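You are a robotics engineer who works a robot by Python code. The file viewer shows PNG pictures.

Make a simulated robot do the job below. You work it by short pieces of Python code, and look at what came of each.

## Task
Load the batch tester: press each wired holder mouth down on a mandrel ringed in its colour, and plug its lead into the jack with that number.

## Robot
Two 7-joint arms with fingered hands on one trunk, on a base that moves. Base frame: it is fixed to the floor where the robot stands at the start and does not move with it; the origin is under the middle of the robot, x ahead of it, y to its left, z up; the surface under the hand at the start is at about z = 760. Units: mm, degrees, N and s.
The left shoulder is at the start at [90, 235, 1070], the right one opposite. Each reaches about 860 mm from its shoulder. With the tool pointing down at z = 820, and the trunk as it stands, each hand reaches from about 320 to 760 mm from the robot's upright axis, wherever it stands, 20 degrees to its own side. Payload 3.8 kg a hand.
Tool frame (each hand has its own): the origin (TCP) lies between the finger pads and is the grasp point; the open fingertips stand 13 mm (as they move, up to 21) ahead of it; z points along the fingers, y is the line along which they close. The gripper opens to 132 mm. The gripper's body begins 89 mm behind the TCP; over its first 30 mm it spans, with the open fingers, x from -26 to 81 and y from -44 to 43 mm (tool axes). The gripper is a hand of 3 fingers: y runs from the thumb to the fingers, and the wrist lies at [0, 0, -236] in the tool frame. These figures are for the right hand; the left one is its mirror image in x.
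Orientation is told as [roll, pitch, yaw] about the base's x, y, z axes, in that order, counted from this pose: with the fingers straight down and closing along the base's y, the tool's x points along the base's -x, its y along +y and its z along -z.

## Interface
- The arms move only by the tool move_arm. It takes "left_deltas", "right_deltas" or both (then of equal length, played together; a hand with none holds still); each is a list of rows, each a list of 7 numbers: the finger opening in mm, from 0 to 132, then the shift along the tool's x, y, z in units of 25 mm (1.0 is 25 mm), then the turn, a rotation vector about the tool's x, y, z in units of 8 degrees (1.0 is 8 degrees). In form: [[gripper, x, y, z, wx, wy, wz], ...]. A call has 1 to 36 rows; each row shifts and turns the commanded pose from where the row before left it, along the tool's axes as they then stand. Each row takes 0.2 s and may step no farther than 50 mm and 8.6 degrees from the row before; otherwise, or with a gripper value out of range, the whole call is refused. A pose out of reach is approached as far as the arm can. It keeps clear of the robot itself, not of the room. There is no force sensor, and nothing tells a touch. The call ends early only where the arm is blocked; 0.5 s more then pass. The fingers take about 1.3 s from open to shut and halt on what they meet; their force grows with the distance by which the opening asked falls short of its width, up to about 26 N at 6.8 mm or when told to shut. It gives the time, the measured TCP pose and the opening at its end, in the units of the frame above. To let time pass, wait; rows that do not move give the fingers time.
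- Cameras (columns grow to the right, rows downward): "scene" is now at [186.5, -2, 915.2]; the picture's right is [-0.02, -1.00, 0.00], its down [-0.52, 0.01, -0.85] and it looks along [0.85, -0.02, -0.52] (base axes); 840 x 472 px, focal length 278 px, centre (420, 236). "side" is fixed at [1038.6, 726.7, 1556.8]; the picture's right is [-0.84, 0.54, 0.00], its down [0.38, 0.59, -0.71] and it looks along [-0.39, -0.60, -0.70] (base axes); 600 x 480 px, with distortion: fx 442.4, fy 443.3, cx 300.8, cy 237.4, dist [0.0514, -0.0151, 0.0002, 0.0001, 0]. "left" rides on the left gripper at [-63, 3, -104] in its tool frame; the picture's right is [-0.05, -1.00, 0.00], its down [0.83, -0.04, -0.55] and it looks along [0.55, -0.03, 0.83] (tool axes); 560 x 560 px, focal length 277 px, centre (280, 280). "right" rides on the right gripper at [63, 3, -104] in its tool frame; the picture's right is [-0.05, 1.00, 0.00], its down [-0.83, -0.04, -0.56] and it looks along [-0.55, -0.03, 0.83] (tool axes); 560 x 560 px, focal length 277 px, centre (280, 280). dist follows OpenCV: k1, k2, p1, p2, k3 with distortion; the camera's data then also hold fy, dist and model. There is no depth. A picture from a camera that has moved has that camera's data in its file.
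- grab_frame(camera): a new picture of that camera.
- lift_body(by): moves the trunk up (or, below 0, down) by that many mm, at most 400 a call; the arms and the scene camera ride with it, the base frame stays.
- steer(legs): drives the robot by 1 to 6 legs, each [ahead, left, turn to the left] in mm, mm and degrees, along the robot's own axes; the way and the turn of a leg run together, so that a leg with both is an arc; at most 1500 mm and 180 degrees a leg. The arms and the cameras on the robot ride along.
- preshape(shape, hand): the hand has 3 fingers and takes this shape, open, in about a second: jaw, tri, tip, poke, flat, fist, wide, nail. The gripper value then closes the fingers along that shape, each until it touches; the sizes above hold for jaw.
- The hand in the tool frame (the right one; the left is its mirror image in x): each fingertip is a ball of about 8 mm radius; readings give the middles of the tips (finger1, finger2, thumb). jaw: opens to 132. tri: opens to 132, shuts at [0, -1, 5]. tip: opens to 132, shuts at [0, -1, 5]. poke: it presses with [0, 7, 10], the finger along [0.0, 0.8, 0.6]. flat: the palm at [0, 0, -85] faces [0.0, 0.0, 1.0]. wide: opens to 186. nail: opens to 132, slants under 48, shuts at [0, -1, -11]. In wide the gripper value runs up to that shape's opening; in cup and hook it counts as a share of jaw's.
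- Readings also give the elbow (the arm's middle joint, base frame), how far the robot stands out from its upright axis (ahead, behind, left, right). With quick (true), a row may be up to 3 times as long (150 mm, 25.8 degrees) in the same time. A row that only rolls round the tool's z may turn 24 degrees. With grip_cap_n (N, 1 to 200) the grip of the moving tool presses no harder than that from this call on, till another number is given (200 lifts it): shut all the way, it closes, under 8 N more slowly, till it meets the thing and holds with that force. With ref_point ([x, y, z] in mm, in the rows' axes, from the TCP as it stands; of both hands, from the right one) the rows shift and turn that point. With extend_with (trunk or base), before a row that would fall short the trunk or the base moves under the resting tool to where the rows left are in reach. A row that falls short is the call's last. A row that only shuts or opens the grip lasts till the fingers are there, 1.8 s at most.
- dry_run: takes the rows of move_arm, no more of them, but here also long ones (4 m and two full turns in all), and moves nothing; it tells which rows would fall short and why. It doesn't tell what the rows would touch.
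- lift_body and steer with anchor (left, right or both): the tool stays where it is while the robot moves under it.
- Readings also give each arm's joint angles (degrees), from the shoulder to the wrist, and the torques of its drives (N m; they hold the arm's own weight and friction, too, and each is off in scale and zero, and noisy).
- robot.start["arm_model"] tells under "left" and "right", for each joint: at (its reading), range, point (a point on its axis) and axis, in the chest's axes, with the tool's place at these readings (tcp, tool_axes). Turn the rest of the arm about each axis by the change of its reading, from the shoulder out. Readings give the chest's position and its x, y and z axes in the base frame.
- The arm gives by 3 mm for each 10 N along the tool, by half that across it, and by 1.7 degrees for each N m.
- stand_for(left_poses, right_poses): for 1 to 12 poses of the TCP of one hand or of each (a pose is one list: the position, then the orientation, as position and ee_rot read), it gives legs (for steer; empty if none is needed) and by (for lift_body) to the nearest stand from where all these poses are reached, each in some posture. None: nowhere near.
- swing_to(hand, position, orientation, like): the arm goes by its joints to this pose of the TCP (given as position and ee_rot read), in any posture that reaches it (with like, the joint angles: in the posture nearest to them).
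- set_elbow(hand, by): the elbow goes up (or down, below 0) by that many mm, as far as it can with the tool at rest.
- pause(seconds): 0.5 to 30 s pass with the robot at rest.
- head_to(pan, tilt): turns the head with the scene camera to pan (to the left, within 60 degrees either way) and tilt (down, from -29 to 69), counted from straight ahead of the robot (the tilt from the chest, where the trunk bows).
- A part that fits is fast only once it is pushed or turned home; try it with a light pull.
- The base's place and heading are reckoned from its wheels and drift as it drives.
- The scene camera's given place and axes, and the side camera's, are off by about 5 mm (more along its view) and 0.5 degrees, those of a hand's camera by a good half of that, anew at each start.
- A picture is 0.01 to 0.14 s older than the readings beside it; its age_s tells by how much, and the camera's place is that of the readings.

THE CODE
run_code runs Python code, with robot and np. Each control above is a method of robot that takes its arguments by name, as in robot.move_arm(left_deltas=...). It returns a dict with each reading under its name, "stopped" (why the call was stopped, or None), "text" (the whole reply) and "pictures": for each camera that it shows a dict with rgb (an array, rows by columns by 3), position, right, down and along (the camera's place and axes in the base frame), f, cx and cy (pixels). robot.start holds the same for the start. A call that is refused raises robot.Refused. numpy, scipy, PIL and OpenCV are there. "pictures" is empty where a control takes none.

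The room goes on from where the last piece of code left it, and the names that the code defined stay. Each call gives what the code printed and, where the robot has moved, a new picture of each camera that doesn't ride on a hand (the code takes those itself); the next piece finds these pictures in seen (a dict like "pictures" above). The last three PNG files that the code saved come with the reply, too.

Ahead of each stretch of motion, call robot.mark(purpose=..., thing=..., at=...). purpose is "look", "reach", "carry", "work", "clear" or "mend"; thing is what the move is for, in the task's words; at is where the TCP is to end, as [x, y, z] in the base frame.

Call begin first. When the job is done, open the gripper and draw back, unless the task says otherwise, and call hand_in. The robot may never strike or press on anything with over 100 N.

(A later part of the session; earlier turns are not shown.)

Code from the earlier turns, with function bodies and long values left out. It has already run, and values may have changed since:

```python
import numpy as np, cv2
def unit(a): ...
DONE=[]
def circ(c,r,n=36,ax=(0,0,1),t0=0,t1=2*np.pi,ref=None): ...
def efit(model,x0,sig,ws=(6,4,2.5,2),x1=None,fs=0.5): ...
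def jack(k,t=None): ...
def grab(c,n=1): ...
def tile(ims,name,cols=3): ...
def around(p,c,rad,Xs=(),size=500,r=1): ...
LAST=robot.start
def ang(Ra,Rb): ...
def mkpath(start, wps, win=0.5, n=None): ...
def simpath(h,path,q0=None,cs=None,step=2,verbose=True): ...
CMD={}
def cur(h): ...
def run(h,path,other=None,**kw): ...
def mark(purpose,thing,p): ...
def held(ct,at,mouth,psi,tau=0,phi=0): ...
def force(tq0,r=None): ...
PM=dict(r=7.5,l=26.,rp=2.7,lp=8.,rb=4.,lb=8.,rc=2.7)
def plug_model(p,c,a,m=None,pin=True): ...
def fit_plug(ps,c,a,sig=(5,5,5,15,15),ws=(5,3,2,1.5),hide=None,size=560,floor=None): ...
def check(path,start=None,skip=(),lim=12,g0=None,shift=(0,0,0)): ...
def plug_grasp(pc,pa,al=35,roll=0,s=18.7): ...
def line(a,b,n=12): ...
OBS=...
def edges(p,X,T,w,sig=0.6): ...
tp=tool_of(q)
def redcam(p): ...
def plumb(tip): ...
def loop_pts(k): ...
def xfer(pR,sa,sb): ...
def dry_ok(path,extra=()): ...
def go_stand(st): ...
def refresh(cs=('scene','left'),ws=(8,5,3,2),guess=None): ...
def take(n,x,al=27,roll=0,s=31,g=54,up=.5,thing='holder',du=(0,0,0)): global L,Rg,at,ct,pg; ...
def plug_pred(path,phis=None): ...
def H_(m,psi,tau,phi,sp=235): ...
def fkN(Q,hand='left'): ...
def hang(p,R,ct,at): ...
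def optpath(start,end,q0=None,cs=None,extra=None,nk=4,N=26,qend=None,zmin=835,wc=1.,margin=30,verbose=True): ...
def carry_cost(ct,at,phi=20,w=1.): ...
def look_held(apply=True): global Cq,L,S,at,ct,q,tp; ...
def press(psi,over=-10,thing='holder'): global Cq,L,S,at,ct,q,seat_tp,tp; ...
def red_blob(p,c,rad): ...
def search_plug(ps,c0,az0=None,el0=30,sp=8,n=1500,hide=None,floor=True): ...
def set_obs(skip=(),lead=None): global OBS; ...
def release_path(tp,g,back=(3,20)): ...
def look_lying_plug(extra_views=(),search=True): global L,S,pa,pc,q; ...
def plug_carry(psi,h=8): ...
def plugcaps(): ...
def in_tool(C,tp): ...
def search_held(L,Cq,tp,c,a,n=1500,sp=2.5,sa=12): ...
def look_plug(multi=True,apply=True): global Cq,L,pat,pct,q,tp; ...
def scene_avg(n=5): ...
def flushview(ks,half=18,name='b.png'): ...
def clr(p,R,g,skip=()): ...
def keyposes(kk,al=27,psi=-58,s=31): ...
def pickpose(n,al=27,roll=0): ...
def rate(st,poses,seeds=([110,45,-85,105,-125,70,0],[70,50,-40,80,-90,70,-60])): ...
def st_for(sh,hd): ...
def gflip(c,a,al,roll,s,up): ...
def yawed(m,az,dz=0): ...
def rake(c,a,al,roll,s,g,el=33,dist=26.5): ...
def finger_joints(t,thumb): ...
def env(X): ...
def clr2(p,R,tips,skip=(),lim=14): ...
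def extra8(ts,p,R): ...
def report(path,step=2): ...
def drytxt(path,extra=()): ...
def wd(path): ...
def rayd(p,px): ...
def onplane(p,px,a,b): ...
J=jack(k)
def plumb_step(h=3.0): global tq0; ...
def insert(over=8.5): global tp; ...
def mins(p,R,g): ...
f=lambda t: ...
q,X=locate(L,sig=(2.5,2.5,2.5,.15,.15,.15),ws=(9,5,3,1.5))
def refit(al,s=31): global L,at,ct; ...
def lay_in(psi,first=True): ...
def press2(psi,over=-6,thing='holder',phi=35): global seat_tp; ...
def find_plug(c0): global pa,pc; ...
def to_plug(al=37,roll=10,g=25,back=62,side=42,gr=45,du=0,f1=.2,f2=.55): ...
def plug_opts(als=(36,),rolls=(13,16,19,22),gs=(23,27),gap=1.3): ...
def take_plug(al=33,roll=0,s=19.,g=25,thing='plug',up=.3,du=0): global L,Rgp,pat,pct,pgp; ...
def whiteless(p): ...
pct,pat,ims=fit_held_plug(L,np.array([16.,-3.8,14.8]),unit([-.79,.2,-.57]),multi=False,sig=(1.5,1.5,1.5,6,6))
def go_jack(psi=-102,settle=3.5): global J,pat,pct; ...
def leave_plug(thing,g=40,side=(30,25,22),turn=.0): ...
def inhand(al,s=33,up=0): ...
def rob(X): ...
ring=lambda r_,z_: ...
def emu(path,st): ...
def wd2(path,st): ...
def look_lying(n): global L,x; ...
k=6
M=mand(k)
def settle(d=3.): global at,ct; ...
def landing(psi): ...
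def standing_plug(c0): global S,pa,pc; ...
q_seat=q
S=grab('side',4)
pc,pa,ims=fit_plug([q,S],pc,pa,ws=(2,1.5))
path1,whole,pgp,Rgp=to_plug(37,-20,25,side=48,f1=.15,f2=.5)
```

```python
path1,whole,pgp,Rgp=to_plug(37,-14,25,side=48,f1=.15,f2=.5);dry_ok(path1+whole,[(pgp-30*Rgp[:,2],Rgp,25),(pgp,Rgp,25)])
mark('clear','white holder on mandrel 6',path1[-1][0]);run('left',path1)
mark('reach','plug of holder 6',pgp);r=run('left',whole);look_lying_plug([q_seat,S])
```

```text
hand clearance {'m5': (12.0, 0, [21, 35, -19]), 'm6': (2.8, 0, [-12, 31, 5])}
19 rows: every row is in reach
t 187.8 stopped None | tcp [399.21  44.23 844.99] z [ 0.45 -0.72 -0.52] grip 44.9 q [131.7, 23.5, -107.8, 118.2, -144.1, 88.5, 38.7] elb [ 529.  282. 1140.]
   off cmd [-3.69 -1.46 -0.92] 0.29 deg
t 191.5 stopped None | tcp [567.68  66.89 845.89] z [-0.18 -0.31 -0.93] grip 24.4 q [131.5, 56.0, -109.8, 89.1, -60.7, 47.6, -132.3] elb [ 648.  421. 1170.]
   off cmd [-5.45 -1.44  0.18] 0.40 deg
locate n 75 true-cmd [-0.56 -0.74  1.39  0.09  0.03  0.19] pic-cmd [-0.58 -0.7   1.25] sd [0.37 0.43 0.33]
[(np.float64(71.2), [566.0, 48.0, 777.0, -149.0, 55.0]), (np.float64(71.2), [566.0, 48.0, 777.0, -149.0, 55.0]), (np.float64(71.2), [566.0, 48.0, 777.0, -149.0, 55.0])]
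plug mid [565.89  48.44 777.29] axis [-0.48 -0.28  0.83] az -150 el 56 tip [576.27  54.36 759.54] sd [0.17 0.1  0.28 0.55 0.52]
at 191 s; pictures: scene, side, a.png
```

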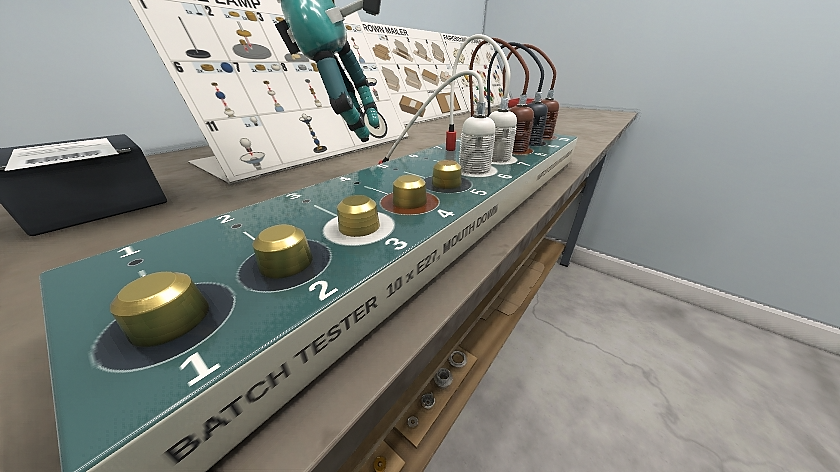

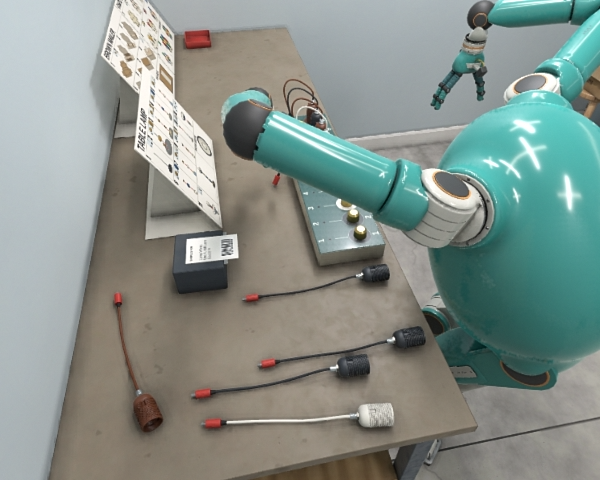

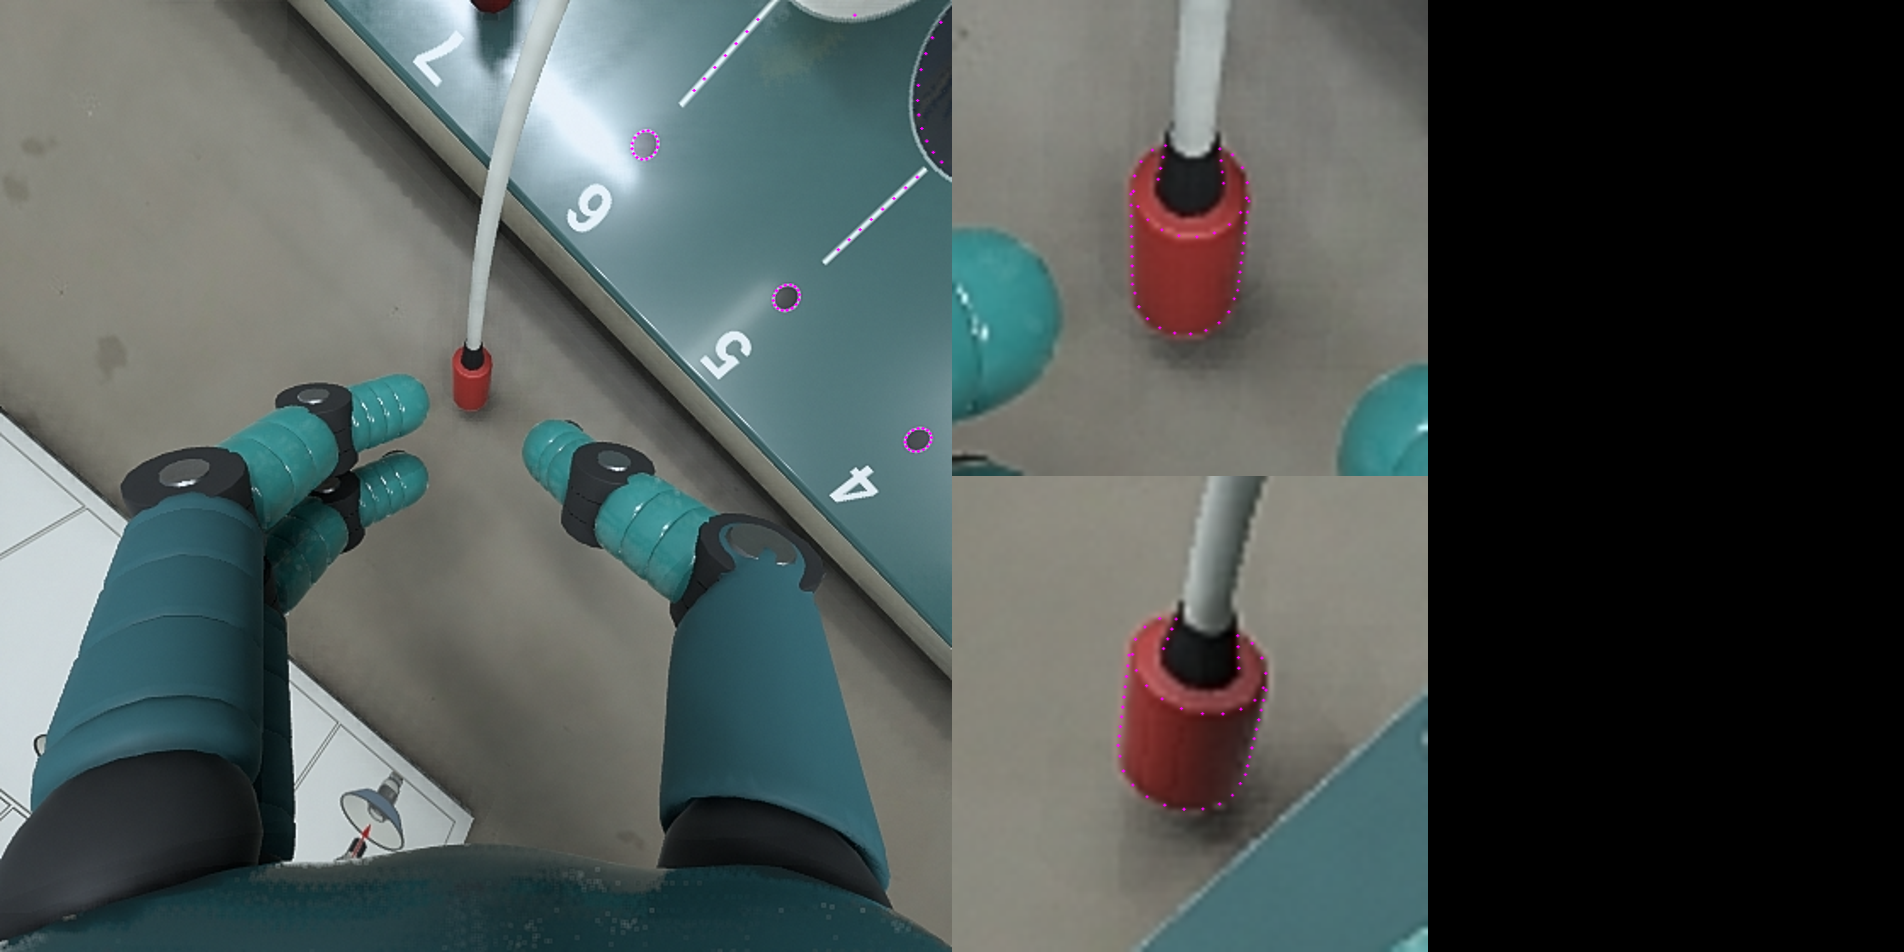

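```python
d=unit(q['position']-pc);pc=pc+d*1.0/d[2];print(pc)
take_plug(37,-14,18.4,24,thing='plug of holder 6',up=0)
```

```text
[572.06  52.08 767.51]
hand clearance {'lead': (9.6, 4, [-12, 20, 5])}
8 rows: every row is in reach
t 194.4 stopped None | tcp [561.27  50.   784.69] z [-0.17 -0.32 -0.93] grip 9.3 q [125.2, 50.1, -110.2, 84.7, -64.0, 42.3, -130.9] elb [ 642.  394. 1133.]
   off cmd [-2.67  1.51 -2.46] 0.28 deg
[[-12.2, 11.5, 5.9], [12.2, 12.3, 5.3], [0.1, -12.3, 2.4]]
plug in hand [13.65  1.99 17.17] [-0.65  0.04 -0.76] alpha 49.5 s=18.7 at [1.54 2.77 2.95] sd [0.71 0.24 1.02 1.16 1.3 ]
at 195 s; pictures: scene, side, a.png
```

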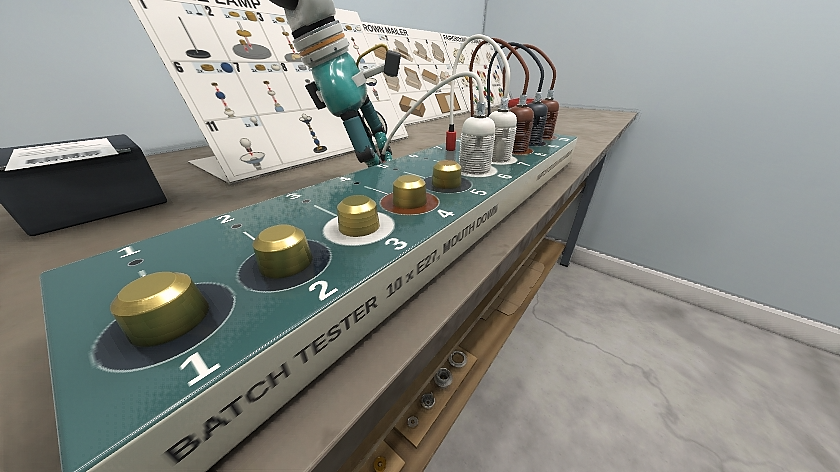

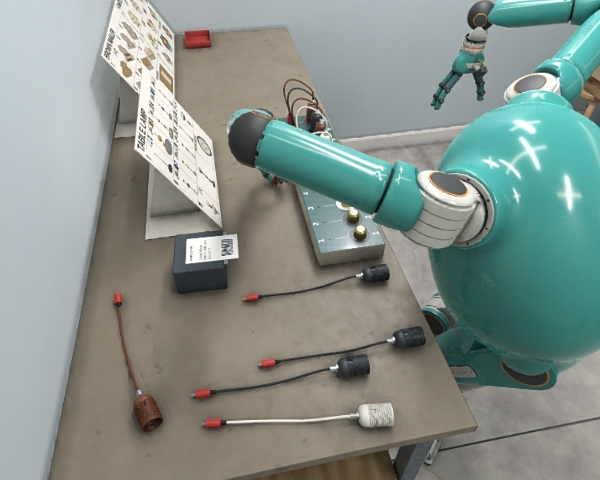

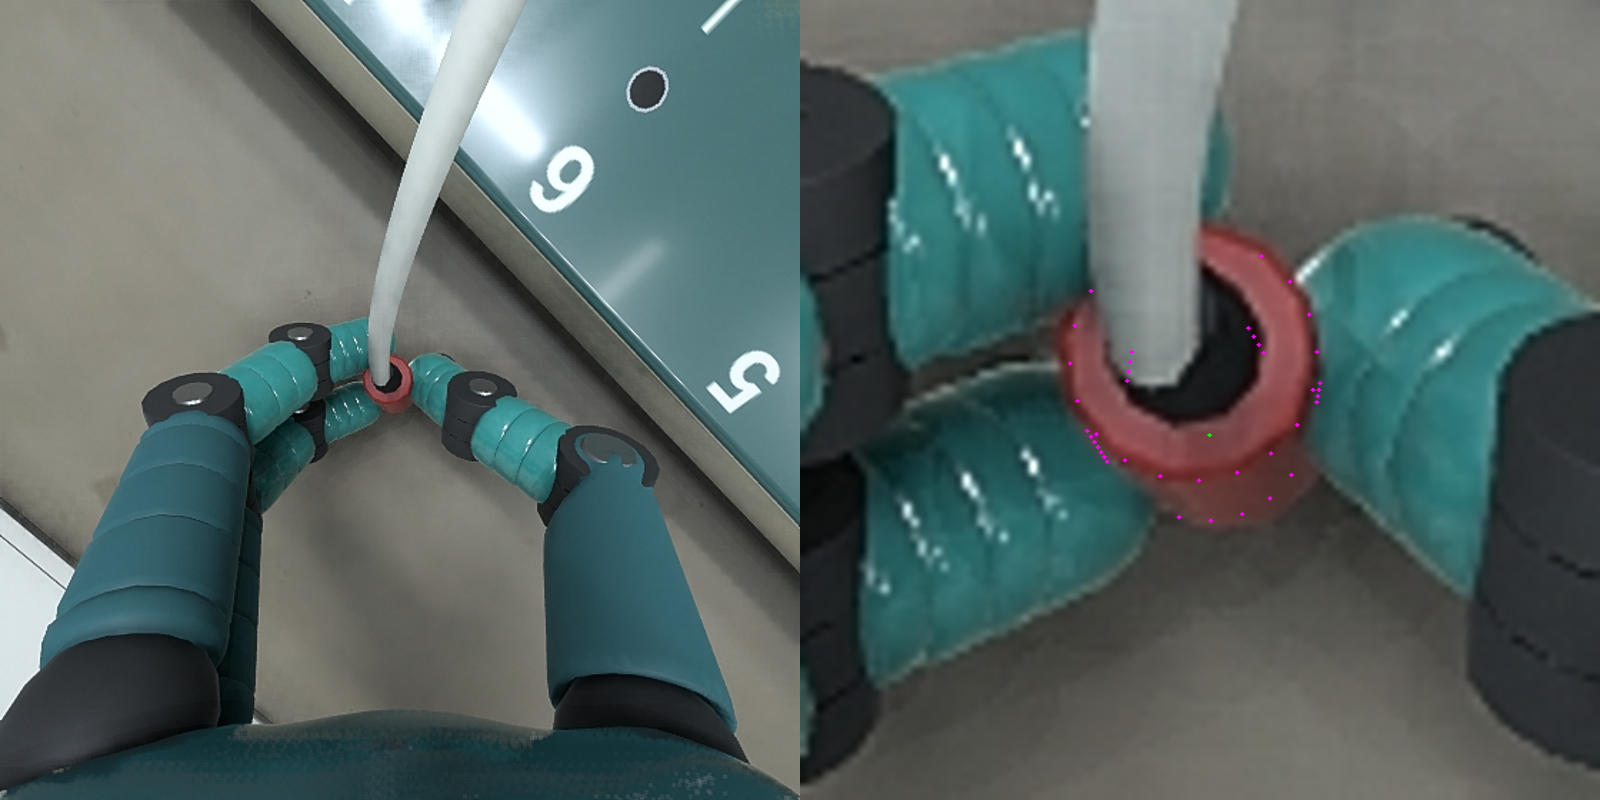

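```python
go_jack(-106,3)
```

```text
hand clearance {'tester': (2.7, 10, [12, 13, 5])}
tip [[574.0, 51.0, 762.0], [570.0, 56.0, 796.0], [535.0, 47.0, 830.0], [495.0, 43.0, 830.0], [482.0, 42.0, 818.0]]
[526, 510, 480, 445, 438] alpha 52.531667258610426
10 rows: every row is in reach
t 197.3 stopped None | tcp [476.18  42.2  842.59] z [-0.17 -0.58 -0.79] grip 8.5 q [143.3, 49.2, -126.5, 108.6, -103.0, 15.1, -48.4] elb [ 610.  394. 1217.]
   off cmd [-2.55 -1.15 -3.57] 0.13 deg
[[-12.1, 7.9, 4.0], [12.2, 12.3, 5.3], [0.3, -10.1, 1.7]]
locate n 173 true-cmd [ 0.02 -0.14 -2.28 -0.06  0.11 -0.52] pic-cmd [-0.29 -0.78 -2.16] sd [0.36 0.29 0.13]
[np.float64(48.1), np.float64(48.1), np.float64(47.9), np.float64(47.4), np.float64(38.2)]
plug in hand [10.79  2.31 15.13] [-0.56  0.06 -0.83] alpha 55.9 s=18.7 at [ 0.38  3.46 -0.36] sd [0.22 0.13 0.31 0.26 0.63]
plug in hand [10.75  1.98 15.13] [-0.56  0.08 -0.83] alpha 55.7 s=18.7 at [ 0.31  3.49 -0.31] sd [0.21 0.18 0.31 0.52 0.9 ]
tip-J [-0.71 -0.6   7.65] axis [0.06 0.04 1.  ]
at 197 s; pictures: scene, side, a.png
```

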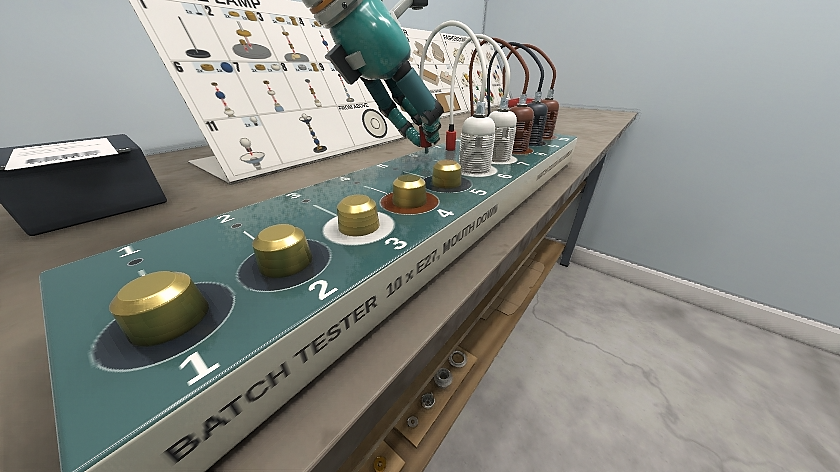

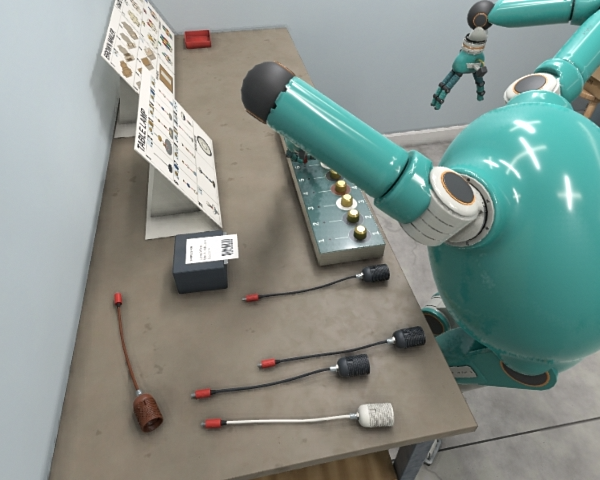

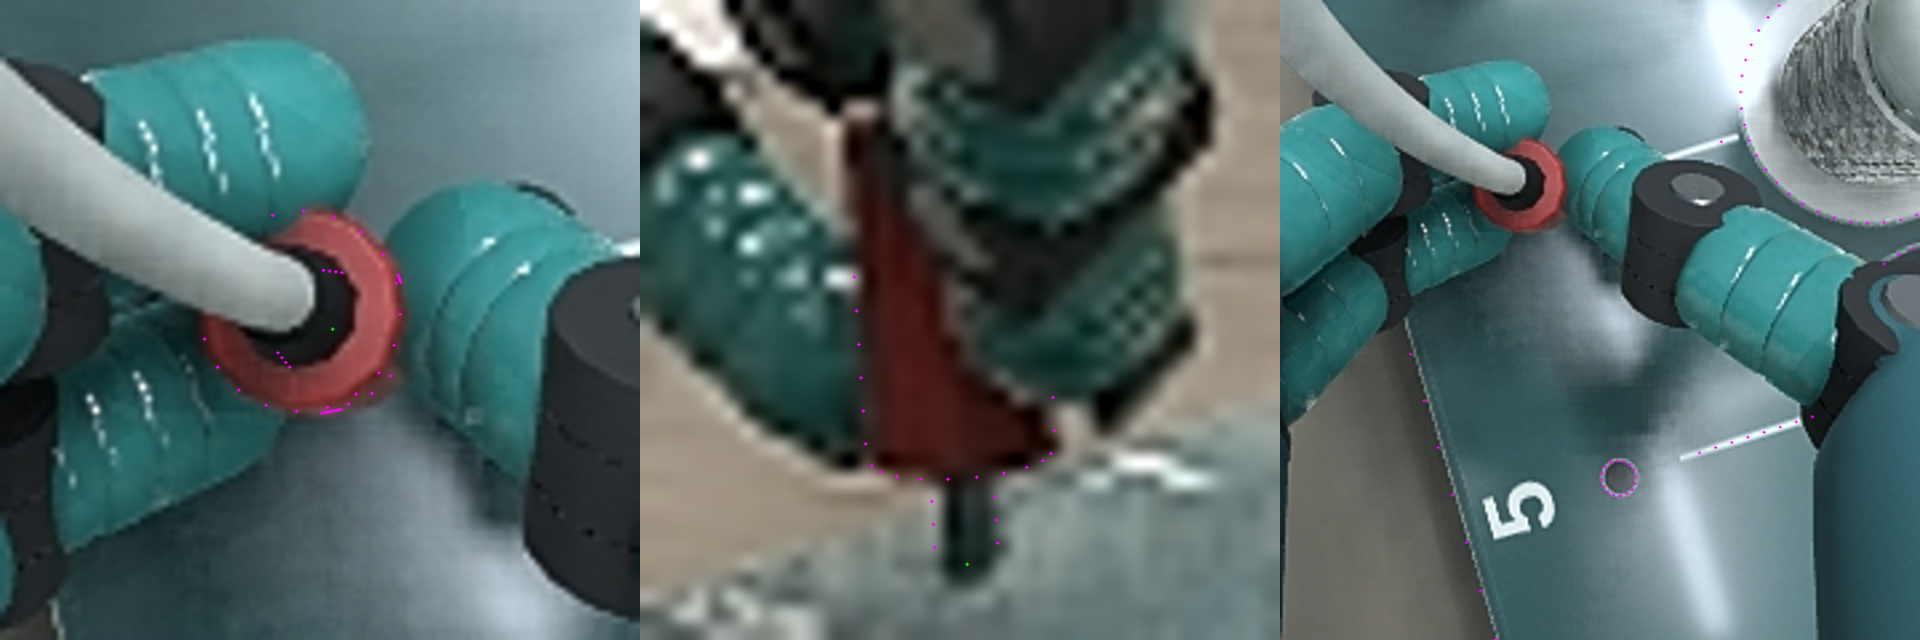

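```python
plumb_step(3.4);print(clr2(*plumb(J-[0,0,8.6]),LAST['left_fingertips']))
```

```text
t 198.3 stopped None | tcp [476.61  42.47 837.99] z [-0.12 -0.55 -0.83] grip 8.5 q [142.2, 48.3, -123.5, 107.7, -99.4, 21.3, -52.9] elb [ 609.  387. 1212.]
   off cmd [-1.28 -0.2  -1.55] 0.32 deg
[[-12.1, 7.9, 4.0], [12.2, 12.3, 5.3], [0.3, -10.1, 1.7]]
locate n 189 true-cmd [ 0.42  0.55 -0.68  0.14  0.13 -0.1 ] pic-cmd [0.48 0.98 0.04] sd [0.33 0.27 0.12]
plug in hand [10.93  0.82 14.91] [-0.57  0.13 -0.81] alpha 54.5 s=18.7 at [ 0.34  3.24 -0.31] sd [0.2  0.21 0.28 0.53 1.11]
tip-J [-0.99  1.5   2.71] axis [ 0.04 -0.03  1.  ]
{'tester': (-0.2, [12, 12, 5])}
at 198 s; pictures: scene, side, a.png
```

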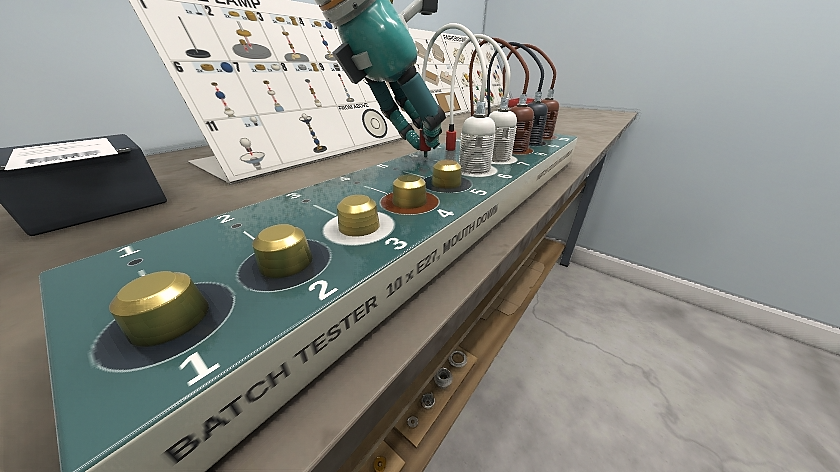

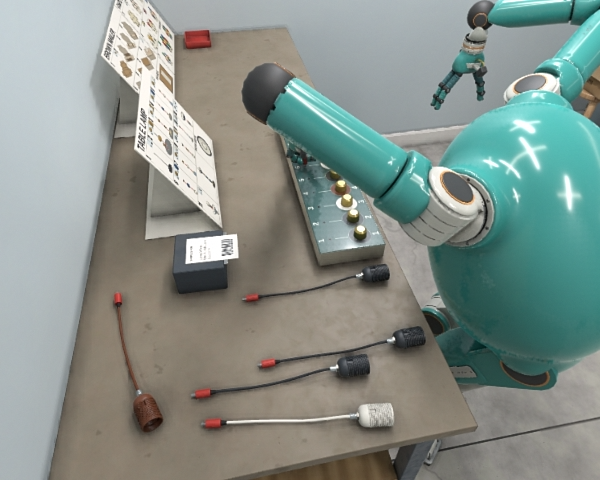

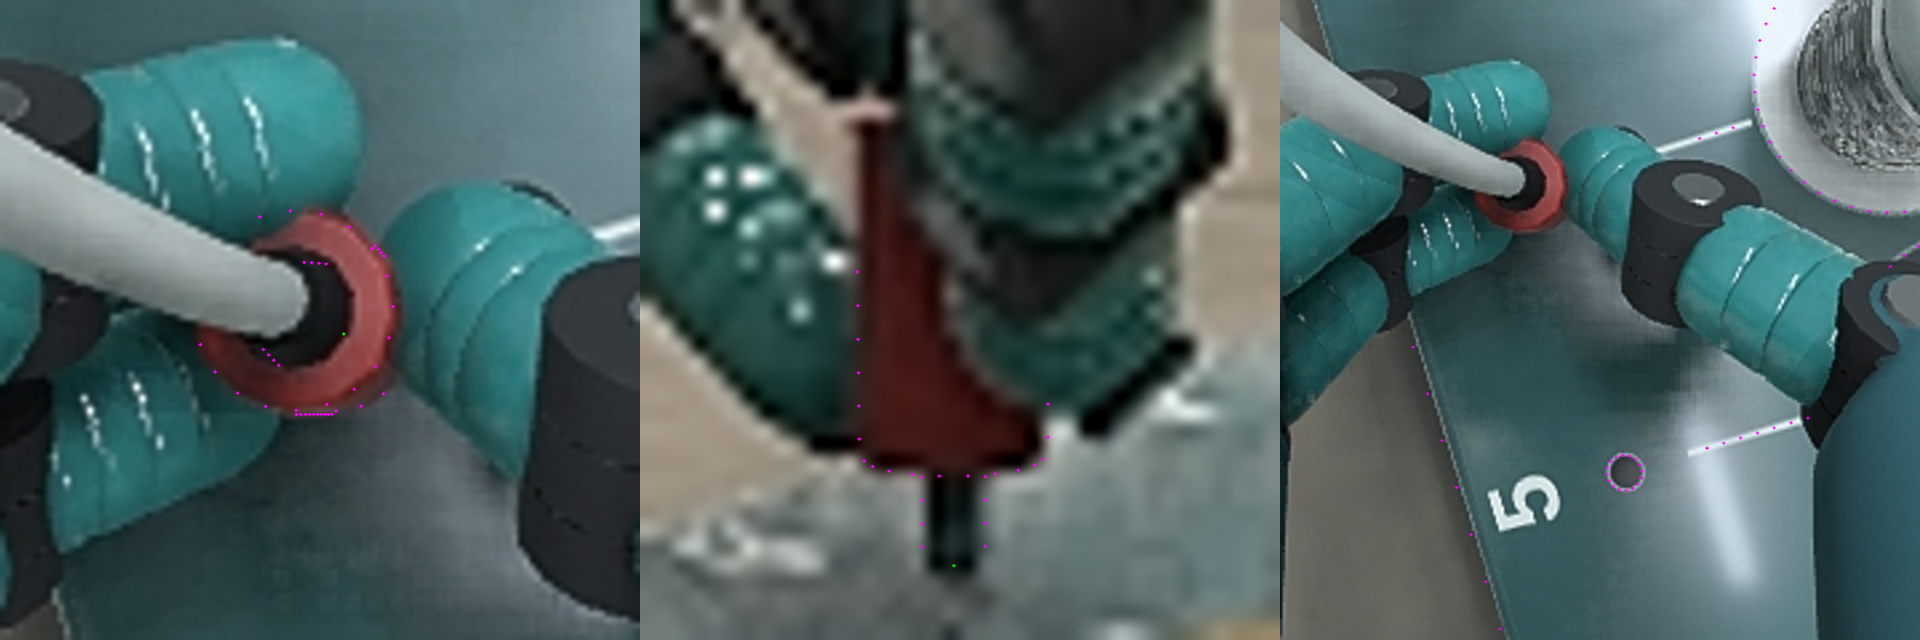

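```python
pct=.7*pct+.3*np.array([10.75,1.98,15.13]);pat=unit(.7*pat+.3*np.array([-.56,.08,-.83]));insert(8.0)
```

```text
9 rows: every row is in reach
t 200.2 stopped None | tcp [474.75  40.9  828.39] z [-0.1  -0.58 -0.81] grip 9.5 q [139.0, 48.4, -121.3, 108.9, -112.6, 23.7, -43.0] elb [ 617.  389. 1198.]
   off cmd [-3.32 -1.68  8.74] 0.94 deg
force [ 1.44 -0.43 14.3 ] [[-11.8, 6.4, 3.0], [11.8, 13.6, 4.0], [0.3, -10.1, 1.7]] None
locate n 168 true-cmd [-0.29 -0.87  1.5  -0.41 -0.05 -0.06] pic-cmd [-1.16 -1.03  1.99] sd [0.33 0.29 0.16]
plug in hand [11.04  0.63 14.31] [-0.57  0.13 -0.81] alpha 54.2 s=18.7 at [ 0.38  3.07 -0.85] sd [0.25 0.21 0.36 0.49 1.16]
tip-J [-0.75 -0.25 -6.51] axis [ 0.01 -0.01  1.  ]
at 200 s; pictures: scene, side, a.png, b.png
```

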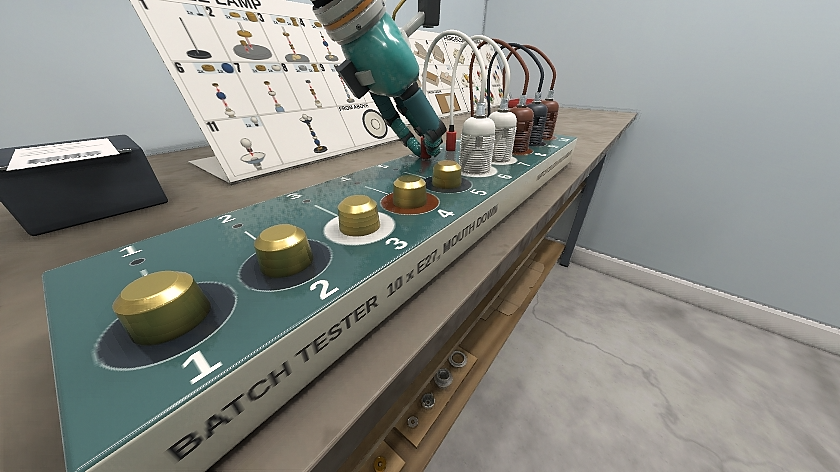

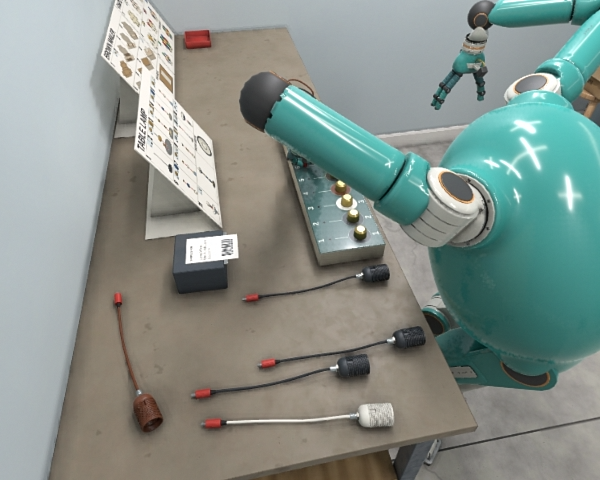

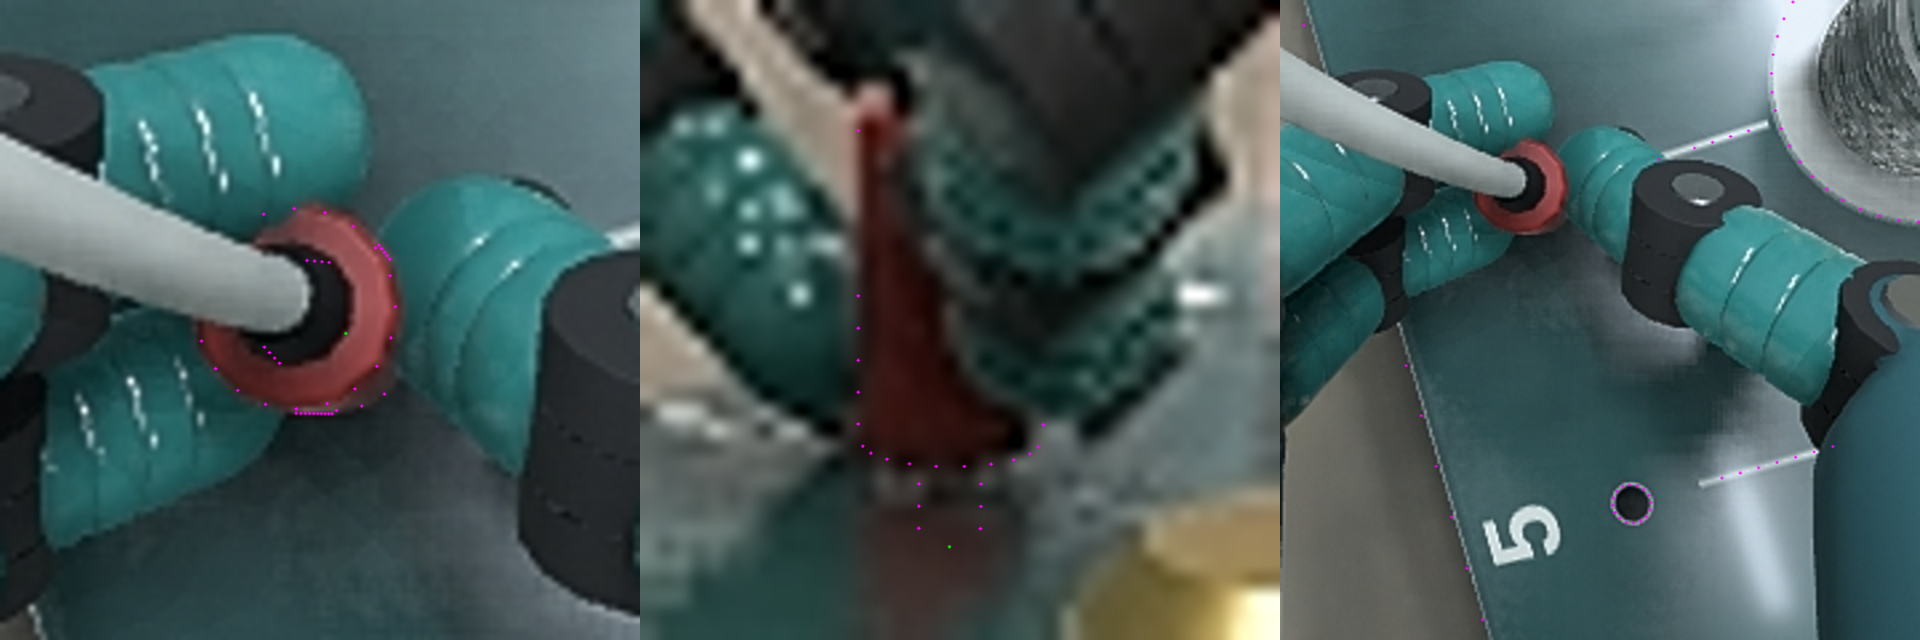

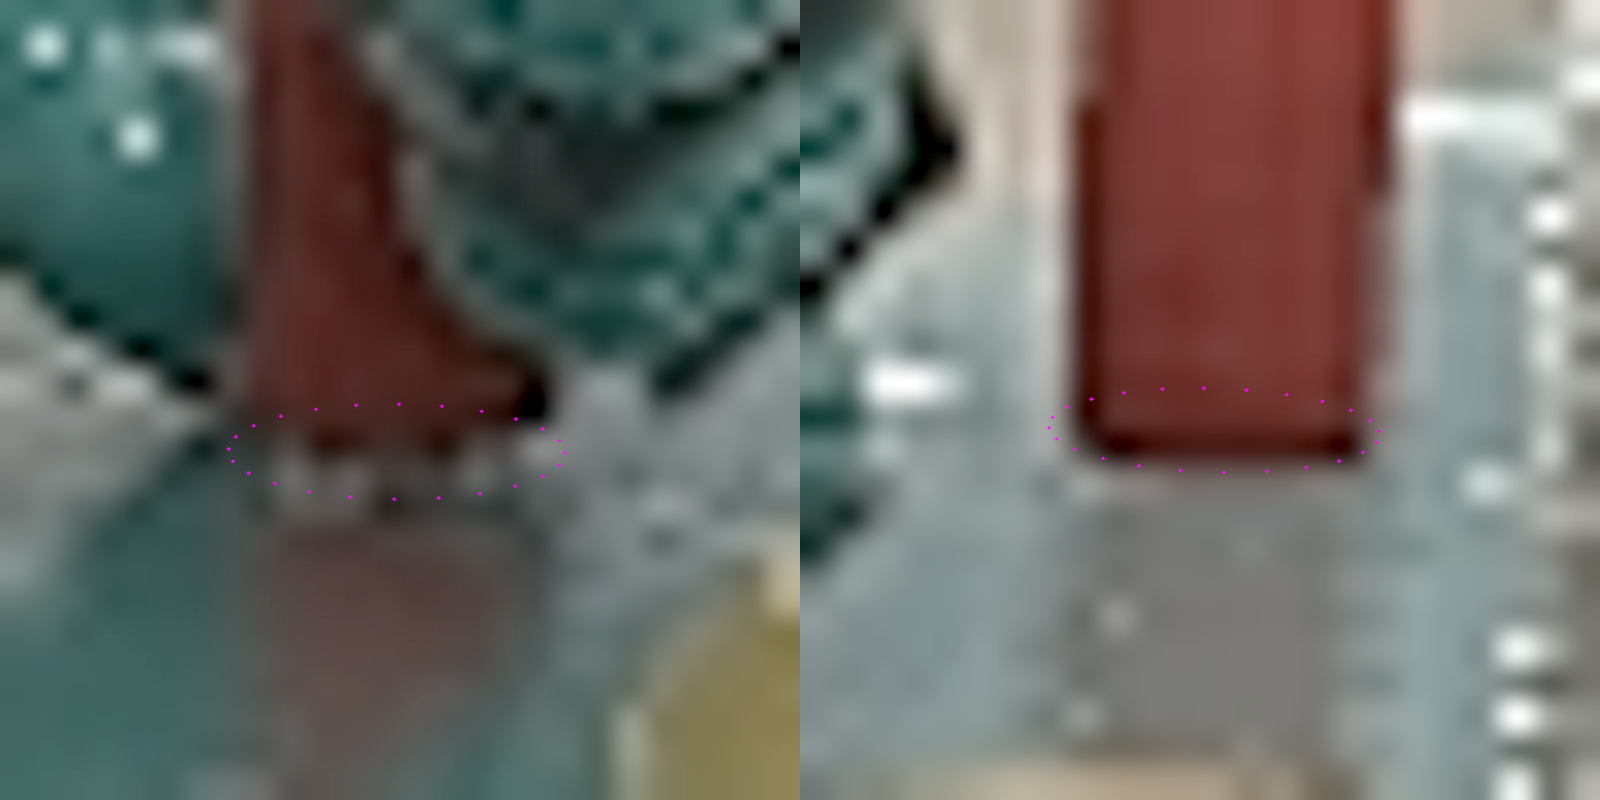

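```python
def stdgrip(al,s=18.4):
    a_=np.array([-np.cos(np.radians(al)),0,-np.sin(np.radians(al))]);return np.array([0,0,4.7])-s*a_,a_
c41,a41=stdgrip(41,18.6);face=J+[0,0,2.0];pt,Rt=held(c41,a41,face,-103)
path1,pn,Rn=release_path(tp,23);set_obs();OBS['plug6']=(line(face+[0,0,5],face+[0,0,21],6),7.4)
print(pn,pt,ang(Rn,Rt))
path2=mkpath((pn,Rn),[(pn+[0,0,3.5],Rn,23,25),(pt,Rt,23,30,25)],win=.25);check(path2,start=(pn,Rn),g0=23)
path=path1+path2+[(pt,Rt,0)];dry_ok(path,[(pt-[0,0,11],Rt,0)])
mark('mend','plug of holder 6, 2 mm short of home',pt);r=run('left',path);print(r['left_fingertips'])
pct,pat=c41,a41;look_plug(False);tq0=np.array(LAST['left_joint torques']);print(clr2(cur('left')[0]-[0,0,2],cur('left')[1],LAST['left_fingertips'],('plug6',)))
```

```text
[478.07  42.59 829.15] [482.1   45.36 833.08] 16.934827850608222
hand clearance {'tester': (2.9, 5, [12, 20, 5]), 'plug6': (3.5, 0, [12, 20, 5])}
10 rows: every row is in reach
t 204.3 stopped None | tcp [479.98  44.29 834.69] z [-0.16 -0.74 -0.66] grip 7.7 q [120.5, 59.6, -104.2, 115.8, -141.5, 27.3, -22.7] elb [ 669.  439. 1123.]
   off cmd [-2.12 -1.07  1.6 ] 0.63 deg
[[-12.0, 10.4, 5.3], [12.0, 12.2, 5.4], [0.7, -13.5, 3.5]]
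locate n 174 true-cmd [ 0.26 -0.05  1.12 -0.07  0.09  0.08] pic-cmd [-0.19 -1.05  0.66] sd [0.33 0.27 0.19]
plug in hand [15.08 -0.53 17.49] [-0.73  0.05 -0.68] alpha 42.6 s=18.7 at [1.35 0.43 4.84] sd [0.24 0.13 0.36 0.82 0.62]
tip-J [-0.73  0.13 -6.44] axis [0.06 0.02 1.  ]
{'tester': (1.6, [12, 12, 5])}
at 204 s; pictures: scene, side, a.png
```

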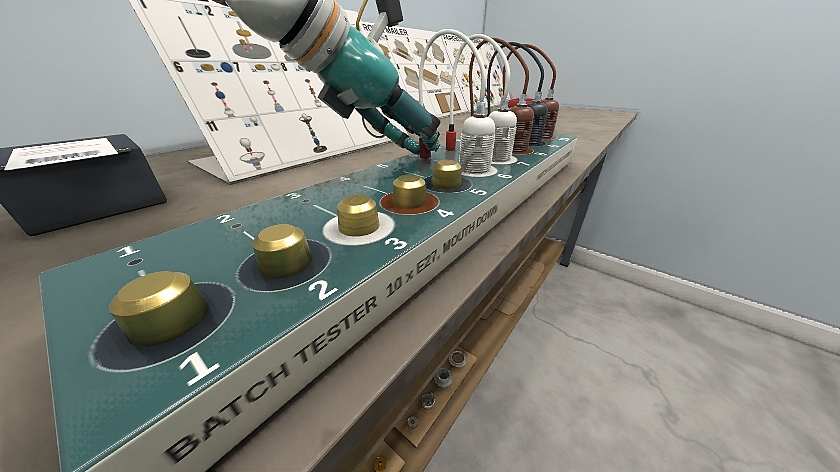

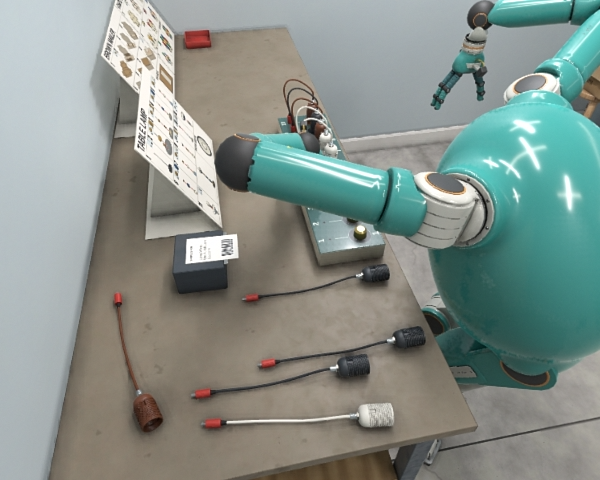

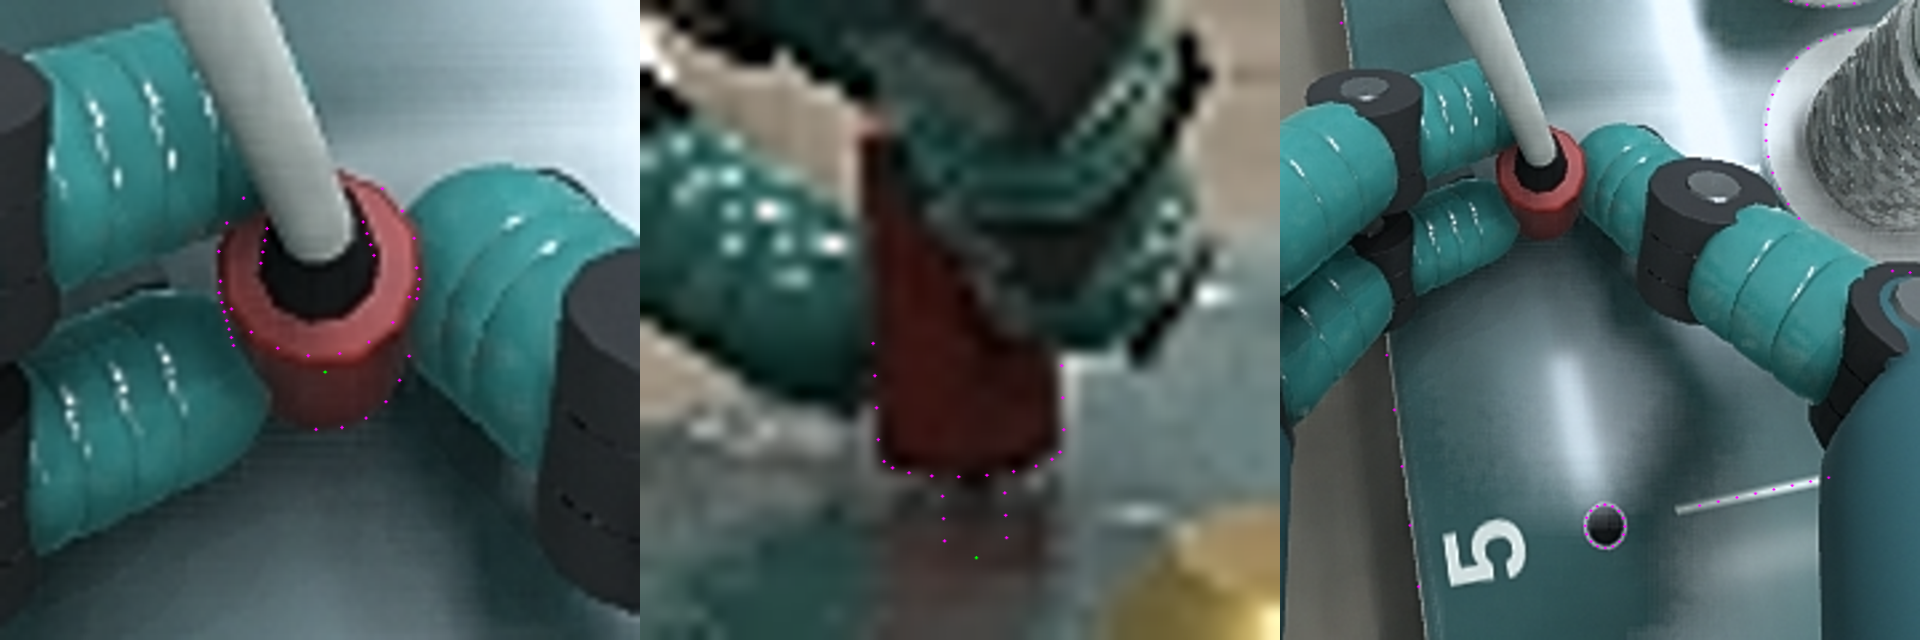

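```python
a0=plumb(J-[0,0,8.0]);a2=plumb(J-[0,0,PM['lp']+8.5]);ok=plumb(J-[0,0,PM['lp']])
path=mkpath(cur('left'),[(*a0,0,10,12),(*a2,0,16)],win=.2);path+=[path[-1]];dry_ok(path)
mark('work','plug of holder 6 into jack 6',ok[0]);r=run('left',path);print('force',force(tq0),r['left_fingertips'])
sv=CMD['left'];CMD['left']=ok;look_plug(False,apply=False);CMD['left']=sv;flushview((6,7))
def plug_heights(p,ks):
    p=redcam(p);ims=[]
    for kk in ks:
        c0=jack(kk);edges(p,*circ(c0,5,2),2)
        def model(x):
            X,T,W=plug_model(p,c0+[x[0],x[1],x[2]],unit([x[3]/57,x[4]/57,1]),pin=False);return [(p,X,T,W)]
        x_,sd=efit(model,np.zeros(5),[.3,.3,2,2,2],(2,1.5,1.2));print(kk,x_,sd);X,T,W=model(x_)[0][1:];ims.append(around(p,c0+[0,0,15],28,[X[W>0]],450))
    return ims
tile(plug_heights(q_seat,(7,8,9,10)),'c.png',4)
```

```text
7 rows: every row is in reach
t 205.9 stopped None | tcp [477.45  43.65 830.99] z [-0.12 -0.73 -0.67] grip 8.7 q [121.7, 57.9, -105.0, 115.9, -142.1, 30.5, -23.0] elb [ 665.  430. 1128.]
   off cmd [-3.81 -0.98  7.14] 0.71 deg
force [ 0.97 -3.06 10.09] [[-11.9, 8.1, 4.2], [12.0, 12.2, 5.4], [0.0, -10.6, 2.6]]
locate n 168 true-cmd [-0.21 -0.63 -0.6  -0.36  0.02 -0.11] pic-cmd [-1.6  -0.73 -0.61] sd [0.33 0.27 0.19]
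plug in hand [15.07 -0.59 16.43] [-0.72  0.08 -0.68] alpha 43.2 s=18.7 at [1.54 0.99 3.63] sd [0.23 0.15 0.35 0.81 0.68]
tip-J [-0.44 -0.1  -8.26] axis [0.04 0.01 1.  ]
7 [ 0.   -0.1  -0.54  0.29  0.13] [0.23 0.24 0.42 0.95 1.  ]
8 [ 0.05 -0.02 -0.62  0.6   0.42] [0.22 0.27 0.39 0.92 1.32]
9 [ 0.05 -0.01 -0.57  2.17  1.79] [0.2  0.28 0.32 0.88 1.46]
10 [-0.06 -0.05 -1.12  0.71  0.42] [0.21 0.29 0.29 0.83 1.57]
at 206 s; pictures: scene, side, a.png, b.png, c.png
```

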